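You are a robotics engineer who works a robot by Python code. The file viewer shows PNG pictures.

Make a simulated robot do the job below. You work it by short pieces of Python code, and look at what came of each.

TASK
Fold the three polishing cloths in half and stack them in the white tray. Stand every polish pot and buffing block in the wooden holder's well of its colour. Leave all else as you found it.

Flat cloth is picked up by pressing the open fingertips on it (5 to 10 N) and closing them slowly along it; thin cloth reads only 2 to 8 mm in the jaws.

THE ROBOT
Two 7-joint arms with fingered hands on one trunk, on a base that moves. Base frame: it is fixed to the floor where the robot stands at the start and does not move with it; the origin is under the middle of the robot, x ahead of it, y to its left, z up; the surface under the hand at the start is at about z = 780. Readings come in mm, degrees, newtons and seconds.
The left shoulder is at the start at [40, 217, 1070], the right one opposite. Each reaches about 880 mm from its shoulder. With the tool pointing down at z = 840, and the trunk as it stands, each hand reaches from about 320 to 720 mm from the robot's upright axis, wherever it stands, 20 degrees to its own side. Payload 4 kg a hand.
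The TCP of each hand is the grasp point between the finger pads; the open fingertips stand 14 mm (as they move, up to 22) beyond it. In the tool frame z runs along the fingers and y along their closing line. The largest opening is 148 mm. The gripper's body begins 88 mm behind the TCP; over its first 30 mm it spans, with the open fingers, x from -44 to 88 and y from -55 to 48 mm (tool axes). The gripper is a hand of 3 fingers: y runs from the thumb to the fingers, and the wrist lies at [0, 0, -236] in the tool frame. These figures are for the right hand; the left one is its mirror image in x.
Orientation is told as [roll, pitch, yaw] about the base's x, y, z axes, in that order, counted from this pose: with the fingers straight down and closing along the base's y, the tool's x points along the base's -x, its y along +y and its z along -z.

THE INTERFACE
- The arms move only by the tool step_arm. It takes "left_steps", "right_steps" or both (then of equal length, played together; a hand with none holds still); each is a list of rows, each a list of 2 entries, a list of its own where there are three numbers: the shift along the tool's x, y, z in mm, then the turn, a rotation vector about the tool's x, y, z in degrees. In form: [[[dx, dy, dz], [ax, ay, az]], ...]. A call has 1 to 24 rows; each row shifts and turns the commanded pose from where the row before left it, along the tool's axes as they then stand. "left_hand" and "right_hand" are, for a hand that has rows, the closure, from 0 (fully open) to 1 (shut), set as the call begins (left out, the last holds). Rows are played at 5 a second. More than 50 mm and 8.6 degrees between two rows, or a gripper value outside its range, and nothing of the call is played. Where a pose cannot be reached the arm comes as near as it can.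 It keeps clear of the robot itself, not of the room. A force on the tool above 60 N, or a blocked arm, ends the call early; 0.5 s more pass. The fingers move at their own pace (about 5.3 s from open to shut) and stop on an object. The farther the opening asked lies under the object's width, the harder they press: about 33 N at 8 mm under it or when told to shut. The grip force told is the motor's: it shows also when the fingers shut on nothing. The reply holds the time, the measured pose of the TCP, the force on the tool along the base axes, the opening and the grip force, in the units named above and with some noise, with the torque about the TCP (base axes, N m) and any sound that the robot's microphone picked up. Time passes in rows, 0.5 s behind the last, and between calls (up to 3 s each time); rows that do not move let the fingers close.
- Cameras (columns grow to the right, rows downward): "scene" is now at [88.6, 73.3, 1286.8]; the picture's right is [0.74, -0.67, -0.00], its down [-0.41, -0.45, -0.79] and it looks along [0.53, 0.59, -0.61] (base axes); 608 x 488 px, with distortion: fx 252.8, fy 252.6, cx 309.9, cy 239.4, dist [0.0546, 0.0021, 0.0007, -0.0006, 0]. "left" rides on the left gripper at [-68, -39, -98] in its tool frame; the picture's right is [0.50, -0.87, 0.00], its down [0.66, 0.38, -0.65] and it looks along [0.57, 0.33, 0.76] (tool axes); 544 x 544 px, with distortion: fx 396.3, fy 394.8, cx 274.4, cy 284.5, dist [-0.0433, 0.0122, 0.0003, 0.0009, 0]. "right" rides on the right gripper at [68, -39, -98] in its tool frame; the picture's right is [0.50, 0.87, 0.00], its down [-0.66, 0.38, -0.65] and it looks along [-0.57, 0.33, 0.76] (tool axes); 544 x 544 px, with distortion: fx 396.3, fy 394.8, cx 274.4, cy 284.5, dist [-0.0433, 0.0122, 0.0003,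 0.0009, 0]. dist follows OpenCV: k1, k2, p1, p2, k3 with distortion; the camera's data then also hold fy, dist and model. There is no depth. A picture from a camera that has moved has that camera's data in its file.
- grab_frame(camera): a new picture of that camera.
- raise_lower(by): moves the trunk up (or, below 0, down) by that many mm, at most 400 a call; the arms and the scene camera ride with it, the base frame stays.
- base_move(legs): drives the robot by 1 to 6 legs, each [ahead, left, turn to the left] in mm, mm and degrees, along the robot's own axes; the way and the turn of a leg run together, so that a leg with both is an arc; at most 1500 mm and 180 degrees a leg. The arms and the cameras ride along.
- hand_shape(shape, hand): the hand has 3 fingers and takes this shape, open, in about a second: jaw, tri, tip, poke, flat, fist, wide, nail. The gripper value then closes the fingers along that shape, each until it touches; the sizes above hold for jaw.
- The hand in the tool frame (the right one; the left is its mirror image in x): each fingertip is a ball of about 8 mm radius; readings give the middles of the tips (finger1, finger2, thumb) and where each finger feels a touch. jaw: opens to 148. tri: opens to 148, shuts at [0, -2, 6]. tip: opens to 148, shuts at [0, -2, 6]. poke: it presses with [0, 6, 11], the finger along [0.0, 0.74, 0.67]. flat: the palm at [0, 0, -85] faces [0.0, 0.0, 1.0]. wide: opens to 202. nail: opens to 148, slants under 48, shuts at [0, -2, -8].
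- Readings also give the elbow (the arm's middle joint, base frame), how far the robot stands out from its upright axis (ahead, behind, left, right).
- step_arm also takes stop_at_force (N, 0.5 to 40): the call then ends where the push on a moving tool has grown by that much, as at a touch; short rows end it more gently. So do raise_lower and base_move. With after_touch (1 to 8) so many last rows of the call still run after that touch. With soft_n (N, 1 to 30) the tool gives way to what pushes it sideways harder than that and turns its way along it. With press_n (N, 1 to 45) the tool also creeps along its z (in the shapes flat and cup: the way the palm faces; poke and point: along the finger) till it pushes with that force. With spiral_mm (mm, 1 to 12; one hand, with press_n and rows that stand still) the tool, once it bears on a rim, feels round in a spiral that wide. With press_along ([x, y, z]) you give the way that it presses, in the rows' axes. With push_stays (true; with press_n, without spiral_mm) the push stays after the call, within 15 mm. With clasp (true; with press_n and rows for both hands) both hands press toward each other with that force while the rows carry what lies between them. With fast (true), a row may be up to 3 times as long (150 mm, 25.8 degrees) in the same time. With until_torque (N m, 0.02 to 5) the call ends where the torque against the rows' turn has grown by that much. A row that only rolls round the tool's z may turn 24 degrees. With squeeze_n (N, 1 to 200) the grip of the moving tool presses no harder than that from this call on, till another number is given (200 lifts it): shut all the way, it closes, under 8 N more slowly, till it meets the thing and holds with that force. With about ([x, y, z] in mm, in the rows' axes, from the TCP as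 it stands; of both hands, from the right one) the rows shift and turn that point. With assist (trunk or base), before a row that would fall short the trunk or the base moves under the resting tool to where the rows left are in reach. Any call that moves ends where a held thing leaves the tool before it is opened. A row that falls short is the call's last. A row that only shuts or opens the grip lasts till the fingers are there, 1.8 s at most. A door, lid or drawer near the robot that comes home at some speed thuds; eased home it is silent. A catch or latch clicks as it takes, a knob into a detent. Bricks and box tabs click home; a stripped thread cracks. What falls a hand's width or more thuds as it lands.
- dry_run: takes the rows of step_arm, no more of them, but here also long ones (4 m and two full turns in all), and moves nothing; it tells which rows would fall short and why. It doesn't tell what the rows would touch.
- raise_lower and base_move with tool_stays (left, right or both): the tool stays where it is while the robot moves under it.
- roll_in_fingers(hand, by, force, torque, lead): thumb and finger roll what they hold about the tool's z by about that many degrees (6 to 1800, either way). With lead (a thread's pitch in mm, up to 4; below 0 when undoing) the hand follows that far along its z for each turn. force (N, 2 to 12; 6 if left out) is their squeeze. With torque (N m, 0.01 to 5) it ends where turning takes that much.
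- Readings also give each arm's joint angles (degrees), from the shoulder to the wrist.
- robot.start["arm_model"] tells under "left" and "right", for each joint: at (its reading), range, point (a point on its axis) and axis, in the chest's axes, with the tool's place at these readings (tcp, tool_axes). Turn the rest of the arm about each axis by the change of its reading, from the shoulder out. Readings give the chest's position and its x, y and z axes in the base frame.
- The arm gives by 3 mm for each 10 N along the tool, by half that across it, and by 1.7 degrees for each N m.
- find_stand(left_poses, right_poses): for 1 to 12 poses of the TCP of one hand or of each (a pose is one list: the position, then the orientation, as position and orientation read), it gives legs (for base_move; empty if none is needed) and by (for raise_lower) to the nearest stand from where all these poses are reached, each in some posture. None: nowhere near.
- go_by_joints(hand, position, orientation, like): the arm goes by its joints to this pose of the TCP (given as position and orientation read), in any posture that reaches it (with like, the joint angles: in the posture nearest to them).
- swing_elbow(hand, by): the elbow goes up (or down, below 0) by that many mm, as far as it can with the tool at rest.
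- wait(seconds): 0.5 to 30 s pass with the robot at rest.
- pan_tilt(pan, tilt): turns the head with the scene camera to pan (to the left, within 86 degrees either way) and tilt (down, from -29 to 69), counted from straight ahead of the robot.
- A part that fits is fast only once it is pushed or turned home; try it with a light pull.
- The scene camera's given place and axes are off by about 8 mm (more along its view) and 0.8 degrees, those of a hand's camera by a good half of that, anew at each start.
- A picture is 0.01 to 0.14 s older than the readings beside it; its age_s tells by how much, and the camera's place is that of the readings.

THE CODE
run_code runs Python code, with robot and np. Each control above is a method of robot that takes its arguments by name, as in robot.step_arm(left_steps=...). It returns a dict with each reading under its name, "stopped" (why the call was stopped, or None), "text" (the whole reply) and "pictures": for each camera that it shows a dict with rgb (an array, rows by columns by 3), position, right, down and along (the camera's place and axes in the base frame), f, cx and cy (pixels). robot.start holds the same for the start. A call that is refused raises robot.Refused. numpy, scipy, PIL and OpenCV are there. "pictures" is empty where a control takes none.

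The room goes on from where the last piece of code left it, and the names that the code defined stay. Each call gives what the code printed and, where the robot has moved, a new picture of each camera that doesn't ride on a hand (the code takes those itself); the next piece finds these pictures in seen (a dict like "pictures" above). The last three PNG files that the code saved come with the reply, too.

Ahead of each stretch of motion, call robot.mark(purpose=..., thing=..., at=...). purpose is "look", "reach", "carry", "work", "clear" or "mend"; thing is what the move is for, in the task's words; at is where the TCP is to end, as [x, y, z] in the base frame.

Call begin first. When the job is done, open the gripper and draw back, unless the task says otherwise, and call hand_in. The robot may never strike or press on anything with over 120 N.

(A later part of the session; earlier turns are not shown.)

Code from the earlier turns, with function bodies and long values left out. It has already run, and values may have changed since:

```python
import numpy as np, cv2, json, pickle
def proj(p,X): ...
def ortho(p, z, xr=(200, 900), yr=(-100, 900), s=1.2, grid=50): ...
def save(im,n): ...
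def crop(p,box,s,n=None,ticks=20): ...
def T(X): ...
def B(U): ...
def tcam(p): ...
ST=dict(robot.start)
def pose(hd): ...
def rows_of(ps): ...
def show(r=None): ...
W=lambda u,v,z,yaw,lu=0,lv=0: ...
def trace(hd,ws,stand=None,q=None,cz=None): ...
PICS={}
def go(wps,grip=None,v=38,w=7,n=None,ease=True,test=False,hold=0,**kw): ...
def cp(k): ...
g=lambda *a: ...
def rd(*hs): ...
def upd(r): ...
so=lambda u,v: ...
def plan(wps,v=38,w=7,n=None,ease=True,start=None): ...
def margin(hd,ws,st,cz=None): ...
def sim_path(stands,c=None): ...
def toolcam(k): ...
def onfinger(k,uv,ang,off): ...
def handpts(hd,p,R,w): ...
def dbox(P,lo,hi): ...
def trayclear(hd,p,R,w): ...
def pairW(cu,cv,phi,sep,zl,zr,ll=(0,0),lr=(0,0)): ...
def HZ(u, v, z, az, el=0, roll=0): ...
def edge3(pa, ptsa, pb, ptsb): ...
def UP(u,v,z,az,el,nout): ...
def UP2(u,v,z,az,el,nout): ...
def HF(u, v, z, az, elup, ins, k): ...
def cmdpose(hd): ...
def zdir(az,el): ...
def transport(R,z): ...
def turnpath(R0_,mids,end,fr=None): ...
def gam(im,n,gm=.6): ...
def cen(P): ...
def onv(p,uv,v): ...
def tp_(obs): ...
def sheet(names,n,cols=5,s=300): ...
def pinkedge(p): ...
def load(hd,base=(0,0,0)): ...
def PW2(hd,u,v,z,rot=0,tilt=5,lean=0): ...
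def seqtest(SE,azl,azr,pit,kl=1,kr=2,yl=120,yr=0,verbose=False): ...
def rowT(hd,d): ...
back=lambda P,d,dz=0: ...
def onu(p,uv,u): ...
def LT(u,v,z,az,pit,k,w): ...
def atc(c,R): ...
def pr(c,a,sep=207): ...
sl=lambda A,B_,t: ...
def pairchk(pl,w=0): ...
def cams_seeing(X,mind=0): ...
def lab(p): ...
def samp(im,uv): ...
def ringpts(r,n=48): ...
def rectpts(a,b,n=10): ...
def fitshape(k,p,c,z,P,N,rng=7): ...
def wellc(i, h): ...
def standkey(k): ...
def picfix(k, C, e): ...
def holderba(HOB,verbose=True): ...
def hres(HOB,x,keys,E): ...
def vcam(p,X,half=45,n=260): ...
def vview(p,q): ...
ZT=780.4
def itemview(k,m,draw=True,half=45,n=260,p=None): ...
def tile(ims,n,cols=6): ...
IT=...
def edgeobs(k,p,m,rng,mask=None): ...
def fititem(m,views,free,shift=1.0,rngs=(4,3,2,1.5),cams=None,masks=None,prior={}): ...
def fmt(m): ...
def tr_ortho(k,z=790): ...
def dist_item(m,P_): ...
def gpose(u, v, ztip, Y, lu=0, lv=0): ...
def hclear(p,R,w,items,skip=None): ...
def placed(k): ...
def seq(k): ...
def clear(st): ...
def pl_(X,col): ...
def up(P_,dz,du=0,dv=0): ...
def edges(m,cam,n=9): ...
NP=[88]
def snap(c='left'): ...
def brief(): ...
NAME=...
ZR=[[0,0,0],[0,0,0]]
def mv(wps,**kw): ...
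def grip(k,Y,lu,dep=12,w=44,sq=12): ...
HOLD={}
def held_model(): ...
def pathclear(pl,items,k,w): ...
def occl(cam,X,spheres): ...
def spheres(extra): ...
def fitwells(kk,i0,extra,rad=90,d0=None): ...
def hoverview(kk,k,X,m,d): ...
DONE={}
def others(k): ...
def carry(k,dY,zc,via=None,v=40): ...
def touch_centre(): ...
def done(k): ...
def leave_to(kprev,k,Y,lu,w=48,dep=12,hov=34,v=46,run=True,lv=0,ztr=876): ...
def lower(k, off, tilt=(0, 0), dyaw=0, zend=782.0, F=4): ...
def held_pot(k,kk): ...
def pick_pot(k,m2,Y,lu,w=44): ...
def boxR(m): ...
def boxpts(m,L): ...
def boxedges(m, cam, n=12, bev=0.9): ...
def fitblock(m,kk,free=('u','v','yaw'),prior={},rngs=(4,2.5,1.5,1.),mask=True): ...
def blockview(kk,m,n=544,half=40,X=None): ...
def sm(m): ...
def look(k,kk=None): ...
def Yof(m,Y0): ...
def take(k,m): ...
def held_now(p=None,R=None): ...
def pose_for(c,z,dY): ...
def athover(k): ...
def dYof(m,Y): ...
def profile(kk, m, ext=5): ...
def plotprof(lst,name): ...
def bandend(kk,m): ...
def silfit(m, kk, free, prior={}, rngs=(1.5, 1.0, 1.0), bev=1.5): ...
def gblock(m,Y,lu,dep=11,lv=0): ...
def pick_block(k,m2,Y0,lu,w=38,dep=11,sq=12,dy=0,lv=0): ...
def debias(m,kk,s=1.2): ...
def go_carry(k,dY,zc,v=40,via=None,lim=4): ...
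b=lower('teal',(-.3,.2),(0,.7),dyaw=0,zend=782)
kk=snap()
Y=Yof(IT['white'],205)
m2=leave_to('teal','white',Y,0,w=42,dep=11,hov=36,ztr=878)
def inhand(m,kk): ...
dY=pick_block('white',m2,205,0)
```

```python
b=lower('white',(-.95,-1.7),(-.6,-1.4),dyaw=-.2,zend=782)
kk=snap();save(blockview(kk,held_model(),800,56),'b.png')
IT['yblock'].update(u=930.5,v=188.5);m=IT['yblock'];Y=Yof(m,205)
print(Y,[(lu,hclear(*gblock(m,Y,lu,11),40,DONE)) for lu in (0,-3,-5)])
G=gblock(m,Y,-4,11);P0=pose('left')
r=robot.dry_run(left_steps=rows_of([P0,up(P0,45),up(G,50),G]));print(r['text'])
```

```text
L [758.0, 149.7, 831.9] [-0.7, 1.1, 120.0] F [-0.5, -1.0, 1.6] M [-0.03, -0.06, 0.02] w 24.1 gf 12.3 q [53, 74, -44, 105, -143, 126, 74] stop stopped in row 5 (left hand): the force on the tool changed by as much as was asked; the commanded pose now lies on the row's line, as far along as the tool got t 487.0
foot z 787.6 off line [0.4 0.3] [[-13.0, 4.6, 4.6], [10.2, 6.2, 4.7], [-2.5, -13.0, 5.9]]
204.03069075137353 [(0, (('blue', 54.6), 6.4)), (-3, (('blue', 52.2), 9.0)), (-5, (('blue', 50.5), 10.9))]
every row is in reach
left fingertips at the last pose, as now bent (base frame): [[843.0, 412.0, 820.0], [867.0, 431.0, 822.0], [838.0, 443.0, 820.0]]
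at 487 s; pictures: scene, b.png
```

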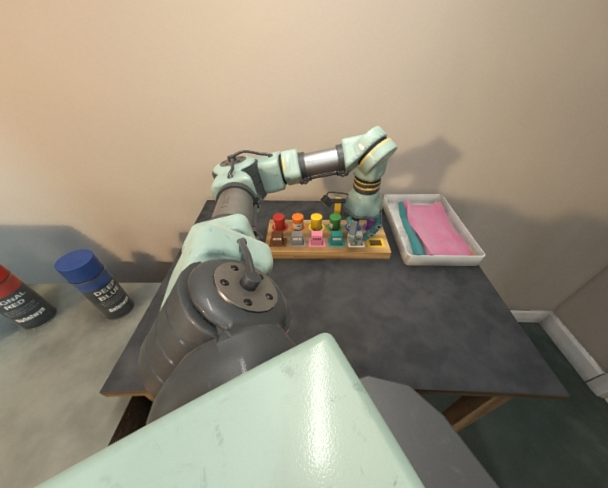

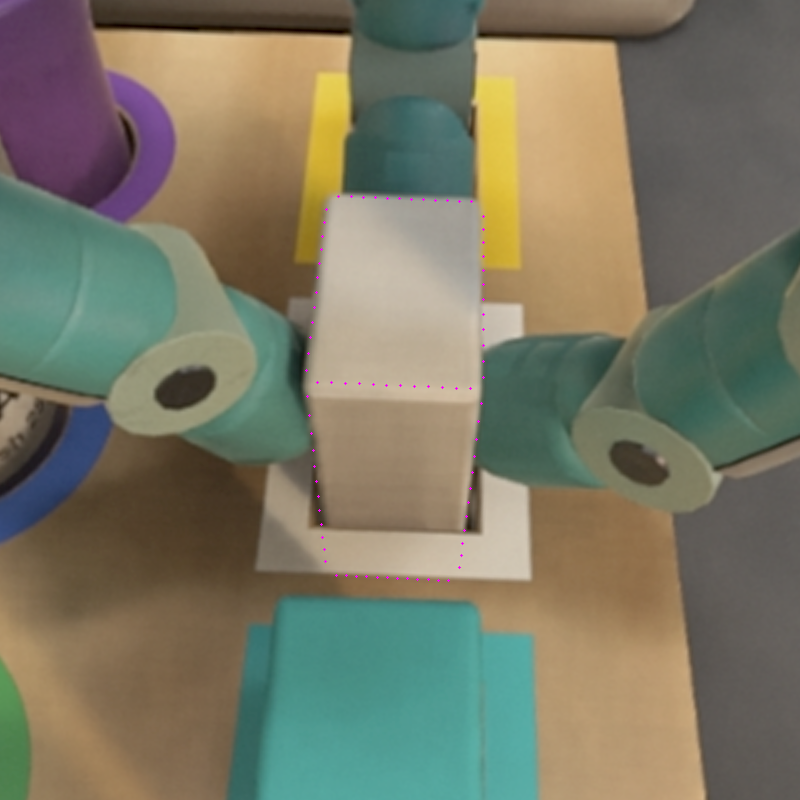

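```python
done('white')
m2=leave_to('white','yblock',Y,-4,w=40,dep=11,hov=36,ztr=880);print(T(ST['left_elbow']))
```

```text
13 rows; clear ((17.6, 'white'), 12.1, None, None) | at grip (('blue', 49.3), 12.1)
L [929.9, 189.0, 861.2] [1.4, 3.8, -155.9] F [0.1, 0.2, 0.5] M [-0.07, 0.01, 0.02] w 39.2 gf 0.1 q [74, 70, -58, 64, -150, 124, 123] stop None t 491.4
L127 ({'u': 930.5, 'v': 188.5, 'yaw': -6.8, 'z0': 780.4, 'su': 0.0, 'sv': 0.0, 'h': 50.2, 'a': 15.0, 'b': 10.0}, (61, 74, 84)) was ({'u': 930.5, 'v': 188.5, 'yaw': -6.0, 'h': 50.2, 'a': 15.0, 'b': 10.0}, (232, 249))
[ 720.6  390.7 1048. ]
at 491 s; pictures: scene, a.png
```

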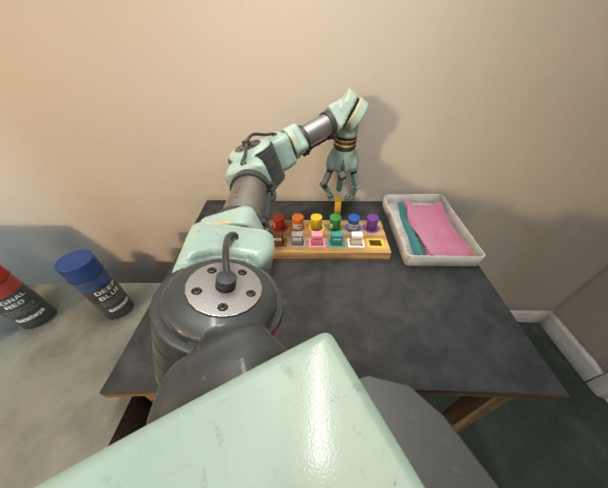

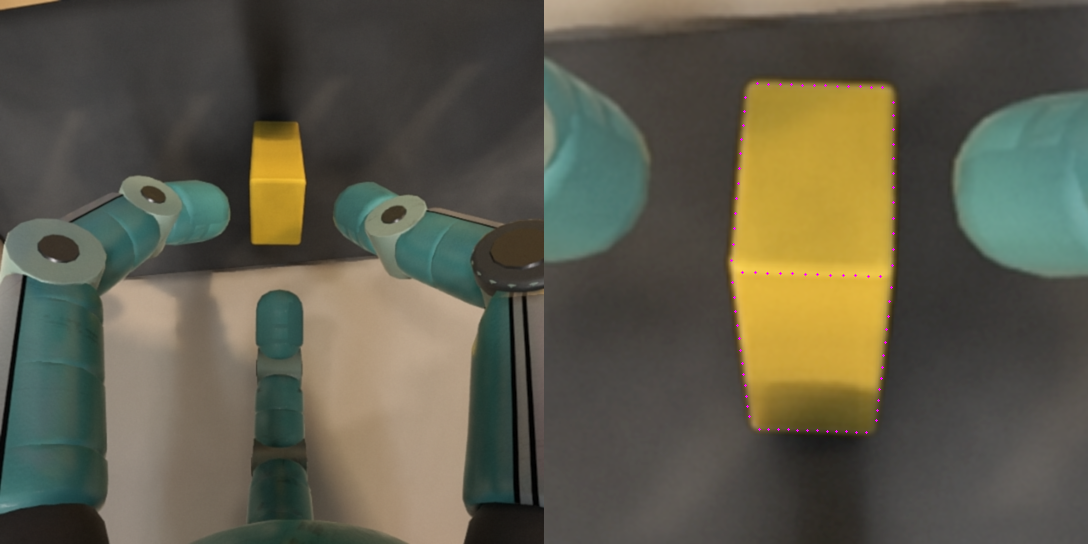

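```python
dY=pick_block('yblock',m2,205,-4);print(dY)
DW=np.array([2.1,0.])
go_carry('yblock',dY,858,v=44);print(T(ST['left_elbow']))
```

```text
Y 203.2 (('blue', 51.1), 10.7)
L [932.0, 188.0, 826.3] [1.6, 3.6, -156.8] F [0.2, -0.1, 0.8] M [-0.02, 0.06, 0.03] w 23.0 gf 12.4 q [67, 69, -55, 63, -146, 118, 125] stop None t 493.7
[[-12.3, 3.9, 5.0], [11.0, 7.3, 4.9], [-3.0, -11.7, 5.6]]
({'u': 931.6, 'v': 188.4, 'yaw': -5.7, 'z0': 780.9, 'su': -2.1, 'sv': 0.0, 'h': 50.2, 'a': 15.0, 'b': 10.0}, (81, 82, 82)) band 3.1
-83.9871117313715
14 rows; clear ((24.0, 'purple'), 17.0, (15.8, 'blue'), 6.0)
L [758.5, 97.8, 858.2] [2.8, 5.8, 119.5] F [-0.1, 0.4, 0.4] M [-0.09, -0.01, 0.02] w 22.7 gf 11.8 q [71, 71, -61, 101, -133, 116, 80] stop None t 497.0
[[-12.4, 4.4, 4.9], [11.1, 7.4, 4.9], [-2.8, -13.0, 5.1]]
L129 well shift [ 1.9 -0.4] (53, 59) | by grip [0.2 0. ] tilt [-0.1 -0.1] z0 812.7 yaw -89.5 | by picture [-0.3 -0.1] tilt [-0.8 -0.8] z0 813.0 dyaw 0.8 (57, 74, 83)
band 1.1
[ 719.2  400.4 1043. ]
at 497 s; pictures: scene, b.png, a.png
```

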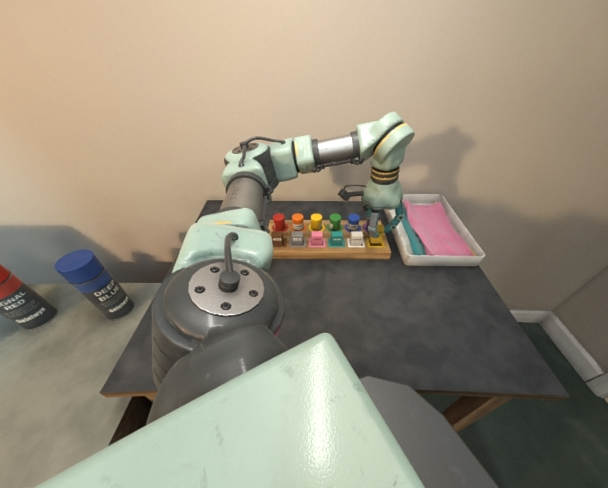

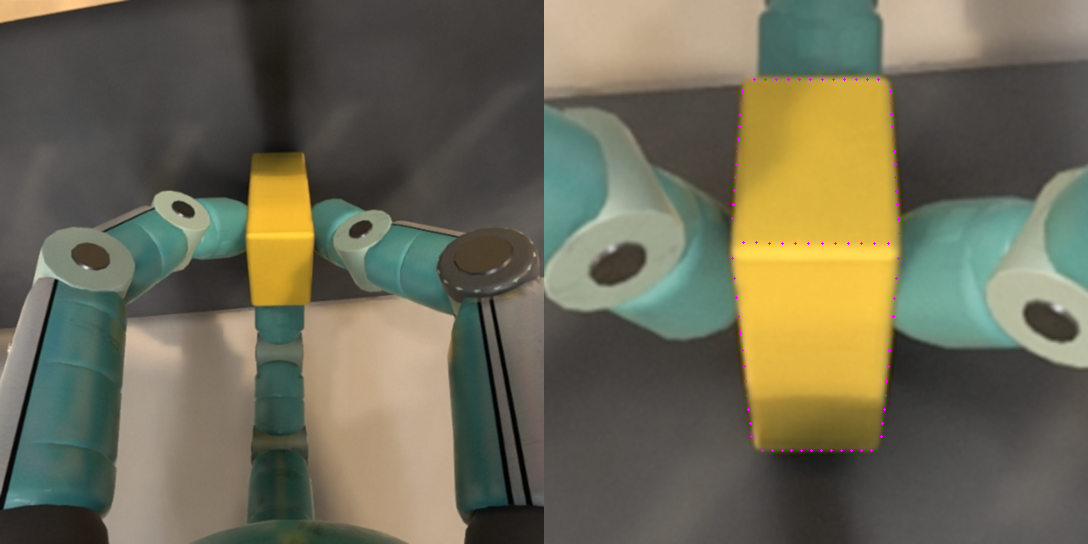

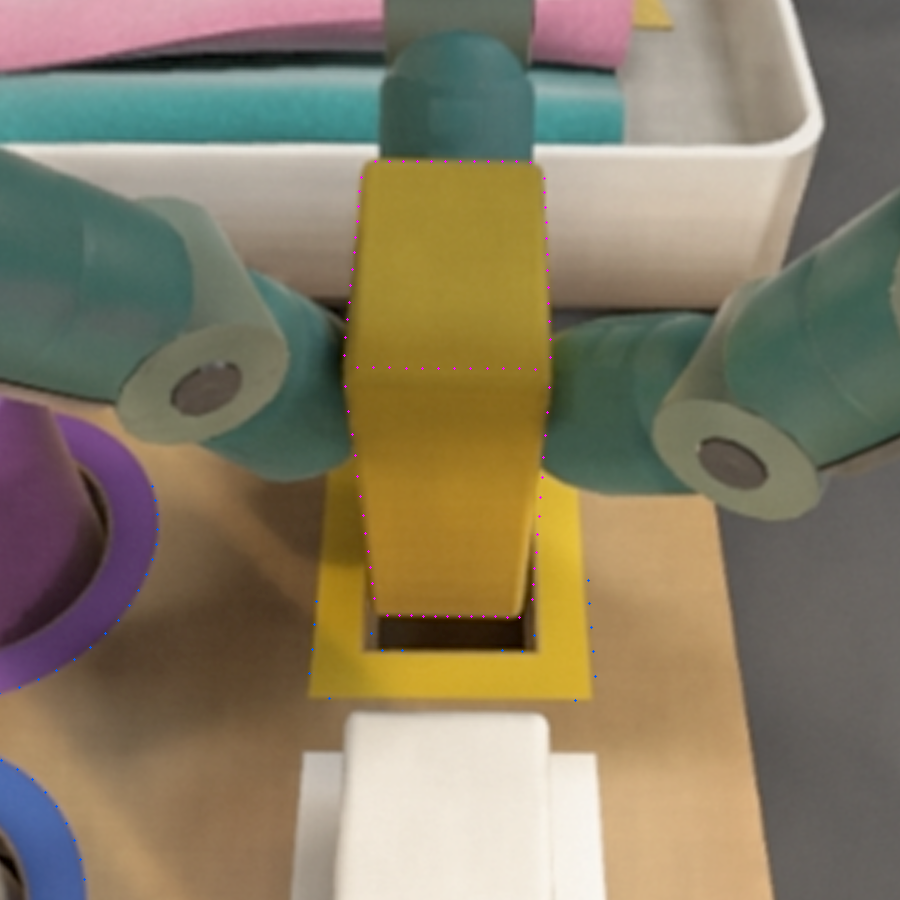

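```python
b=lower('yblock',(.4,.2),(-.2,-1.2),dyaw=0,zend=782)
kk=snap();save(blockview(kk,held_model(),800,56),'b.png')
```

```text
L [758.5, 96.5, 832.8] [1.5, 4.6, 119.5] F [0.1, -0.2, 1.1] M [0.02, -0.01, 0.01] w 22.7 gf 11.6 q [68, 70, -62, 100, -135, 114, 81] stop stopped in row 5 (left hand): the force on the tool changed by as much as was asked; the commanded pose now lies on the row's line, as far along as the tool got t 499.3
foot z 787.4 off line [0.6 0. ] [[-12.7, 4.3, 5.5], [11.2, 6.4, 3.7], [-2.8, -13.7, 5.0]]
at 499 s; pictures: scene, b.png
```

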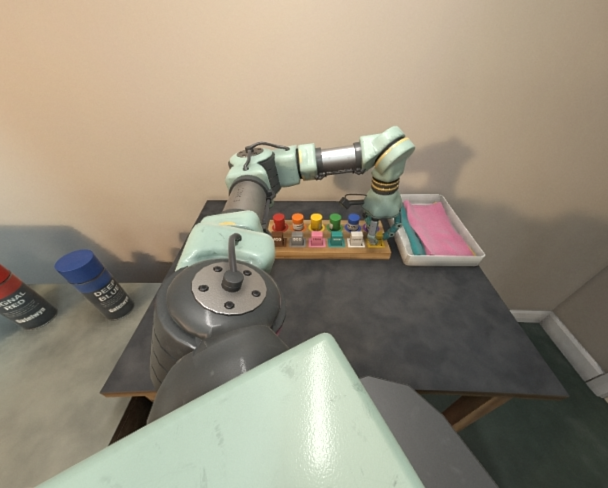

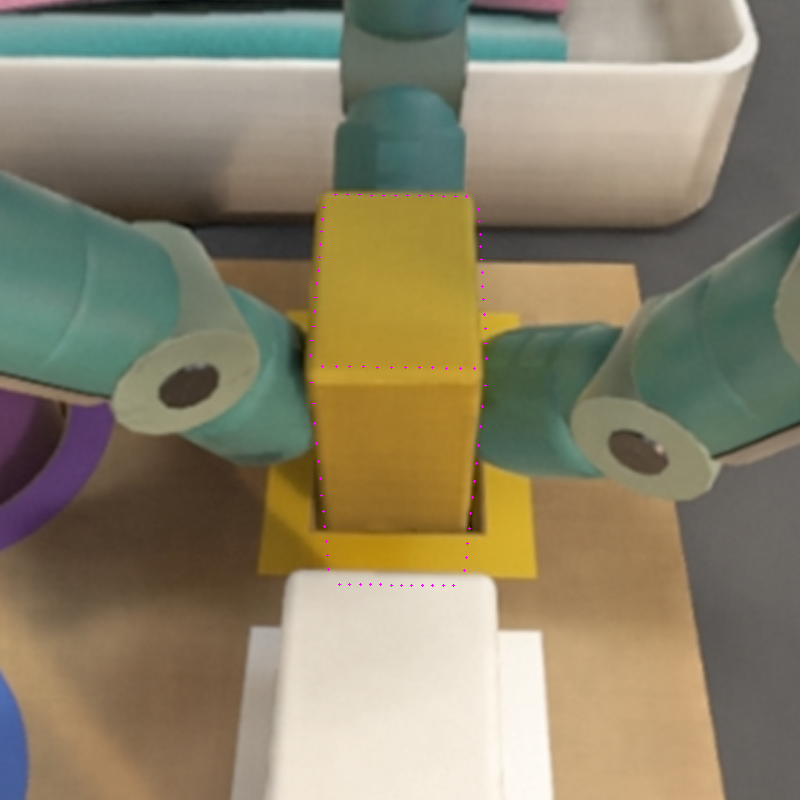

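```python
done('yblock');P0=pose('left');wp=[up(P0,28),up(P0,70,-3,0),W(745,100,960,125,0,3)]
go({'left':wp},test=True)
robot.mark(purpose='clear',thing=NAME['yblock'],at=wp[-1][0].tolist())
r=upd(robot.step_arm(left_steps=[ZR],left_hand=1-42/148))
r=mv(wp,v=36);brief();print(T(ST['left_elbow']))
kk=snap();ks=snap('scene');save(cv2.resize(PICS[kk]['rgb'],None,fx=1.8,fy=1.8,interpolation=cv2.INTER_CUBIC),'a.png');save(ortho(tcam(cp(kk)),791,(680,1000),(-185,45),3,grid=20),'b.png')
```

```text
5 rows: ok
L [744.6, 100.1, 960.3] [1.7, 2.7, 124.9] F [0.3, 0.4, -0.3] M [-0.08, 0.05, 0.01] w 42.8 gf 0.0 q [92, 68, -68, 98, -141, 141, 73] stop None t 502.2
[ 722.2  373.7 1089.9]
at 502 s; pictures: scene, a.png, b.png
```

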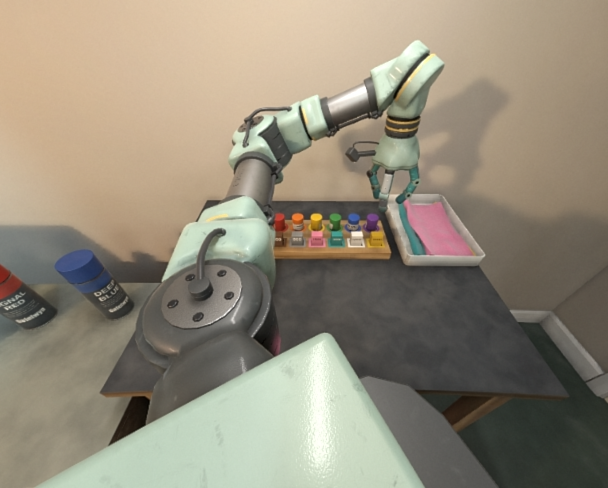

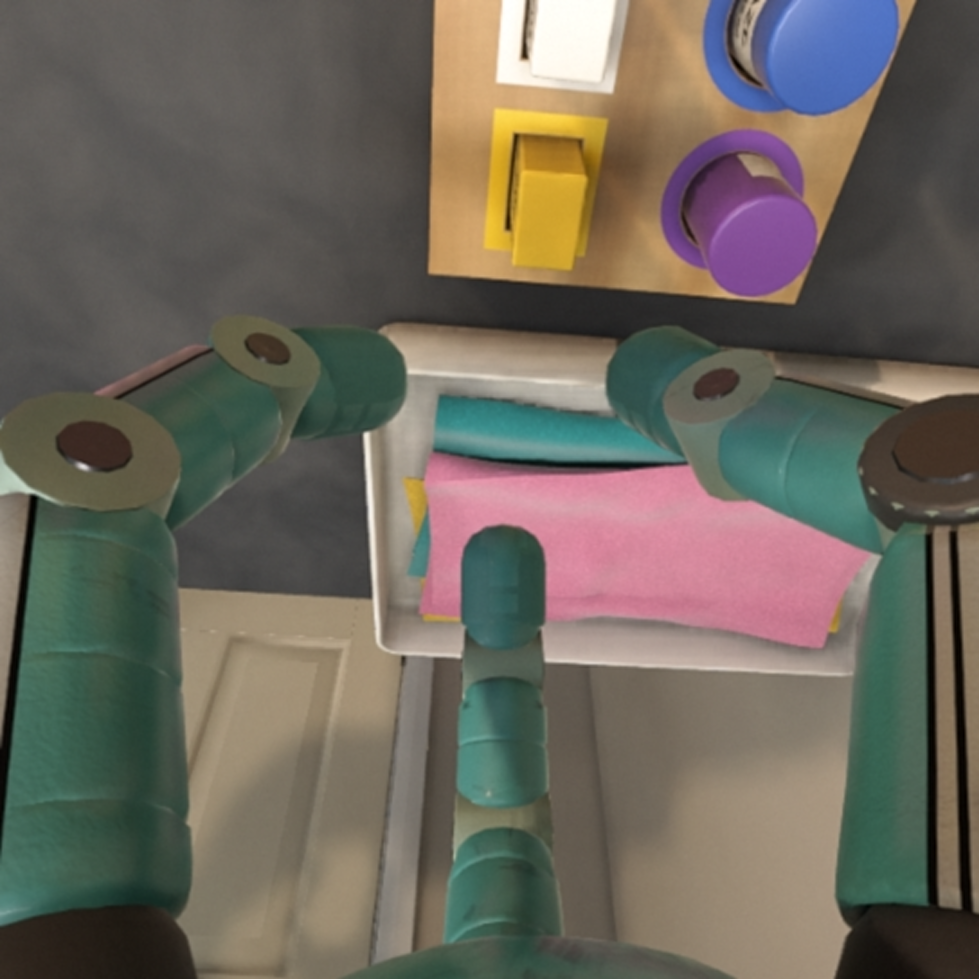

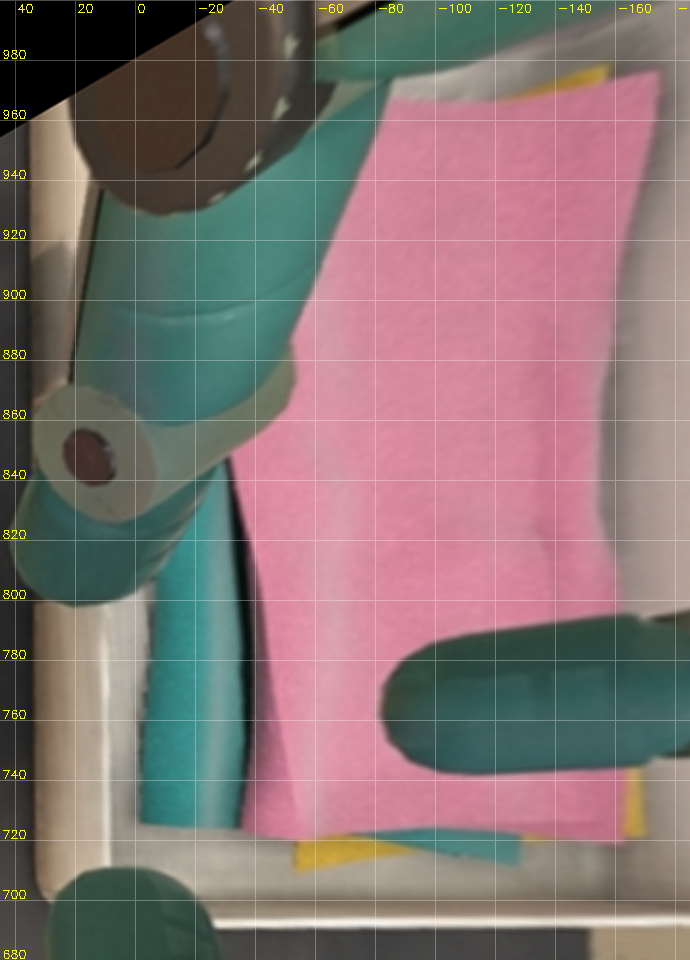

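```python
wp=[W(660,470,960,130,0,0)]
go({'left':wp},v=46,test=True);q=trace('left',wp)
robot.mark(purpose='clear',thing='holder and tray',at=wp[-1][0].tolist())
r=mv(wp,v=46,grip={'left':1-105/148});brief();print(T(ST['left_elbow']))
kk=snap();ks=snap('scene');save(cv2.resize(PICS[kk]['rgb'],None,fx=1.8,fy=1.8,interpolation=cv2.INTER_CUBIC),'a.png');save(crop(PICS[ks],(250,180,500,280),5),'b.png')
```

```text
10 rows: ok
left [660. 470. 960.] q [  91.  129.  -63.  128. -130.  145.   47.] err 0.0 elb [ 523.  688. 1087.] wr [ 660.  470. 1196.]
L [660.4, 469.9, 960.7] [0.3, -0.2, 129.8] F [-0.1, -0.3, 0.4] M [0.02, -0.03, 0.01] w 101.1 gf 0.0 q [85, 131, -62, 128, -123, 137, 51] stop None t 504.7
[ 513.8  691.9 1106. ]
at 505 s; pictures: scene, a.png, b.png
```

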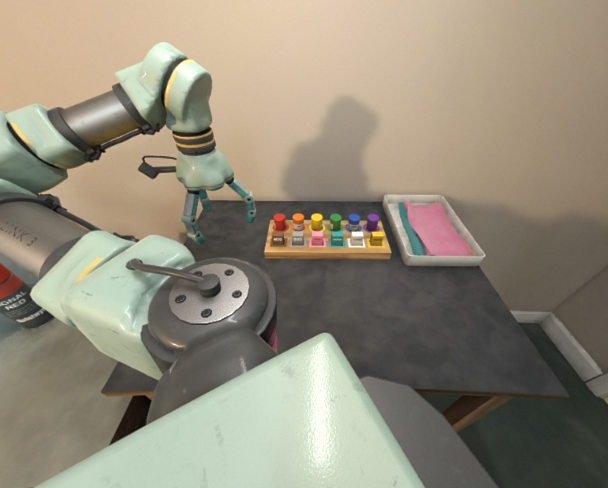

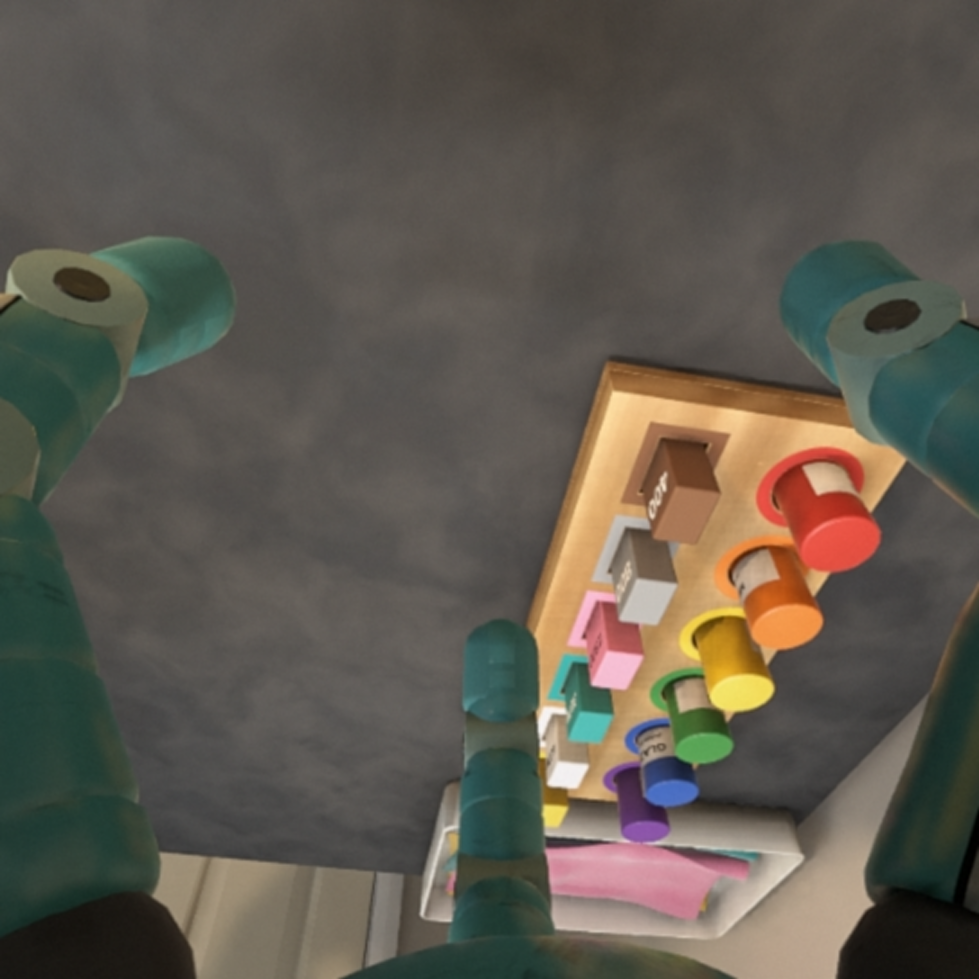

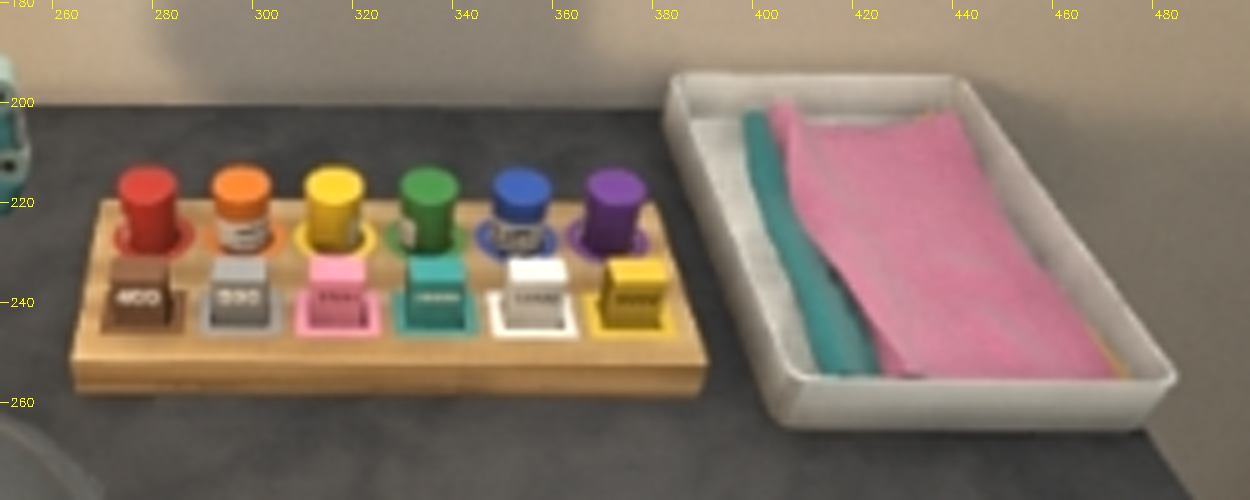

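```python
ims=[]
for k in ['brown','grey','pink','teal','white','red','orange','ypot','green','blue','purple']:
    m=dict(DONE[k],z0=786.5,nobase=True);cam=cp(kk);best=[]
    im=lab(PICS[kk])
    for dz in np.arange(-4,8.1,.5):
        z=786.5+dz+m['h']
        P_,N=(ringpts(16.0,48) if m['kind']=='pot' else rectpts(9.7,14.7))
        c=np.array([m['u'],m['v']]);far=(N@(T(cam['position'])[:2]-c))<0;Q=(c+P_)[far];NN=N[far]
        a=proj(cam,B(np.c_[Q+NN*1.,np.full(len(Q),z)]));b_=proj(cam,B(np.c_[Q-NN*1.,np.full(len(Q),z)]))
        best.append((np.sqrt(np.linalg.norm(samp(im,a)-samp(im,b_),axis=1)).mean(),dz))
    print(k,'top vs seated height: %+.1f mm'%max(best)[1])
show()
```

```text
brown top vs seated height: +1.0 mm
grey top vs seated height: +1.5 mm
pink top vs seated height: +1.5 mm
teal top vs seated height: +2.0 mm
white top vs seated height: +2.0 mm
red top vs seated height: +1.0 mm
orange top vs seated height: +2.0 mm
ypot top vs seated height: +2.0 mm
green top vs seated height: +2.0 mm
blue top vs seated height: +2.0 mm
purple top vs seated height: +1.0 mm
left T [660.4 469.9 960.7] rpyT [  0.3  -0.2 129.8] F [-0.1, -0.3, 0.4] w 101.1 gf 0.0 q [  85.  131.  -62.  128. -123.  137.   51.] elb [ 514.  692. 1106.]
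right T [ 266.4 -297.7  951.1] rpyT [ -0.4  -0.1 -52.3] F [0.6, -0.5, 0.6] w 70.0 gf 0.1 q [  93.   26.  -74.   75.  140. -138.    2.] elb [  13. -205. 1104.]
base [147.7 296.6] -61.6 chest z 1074.2 stopped None t 504.7
at 505 s; pictures: none, as the robot has not moved
```

Request:
hand_in()

```text
Handed in.
```

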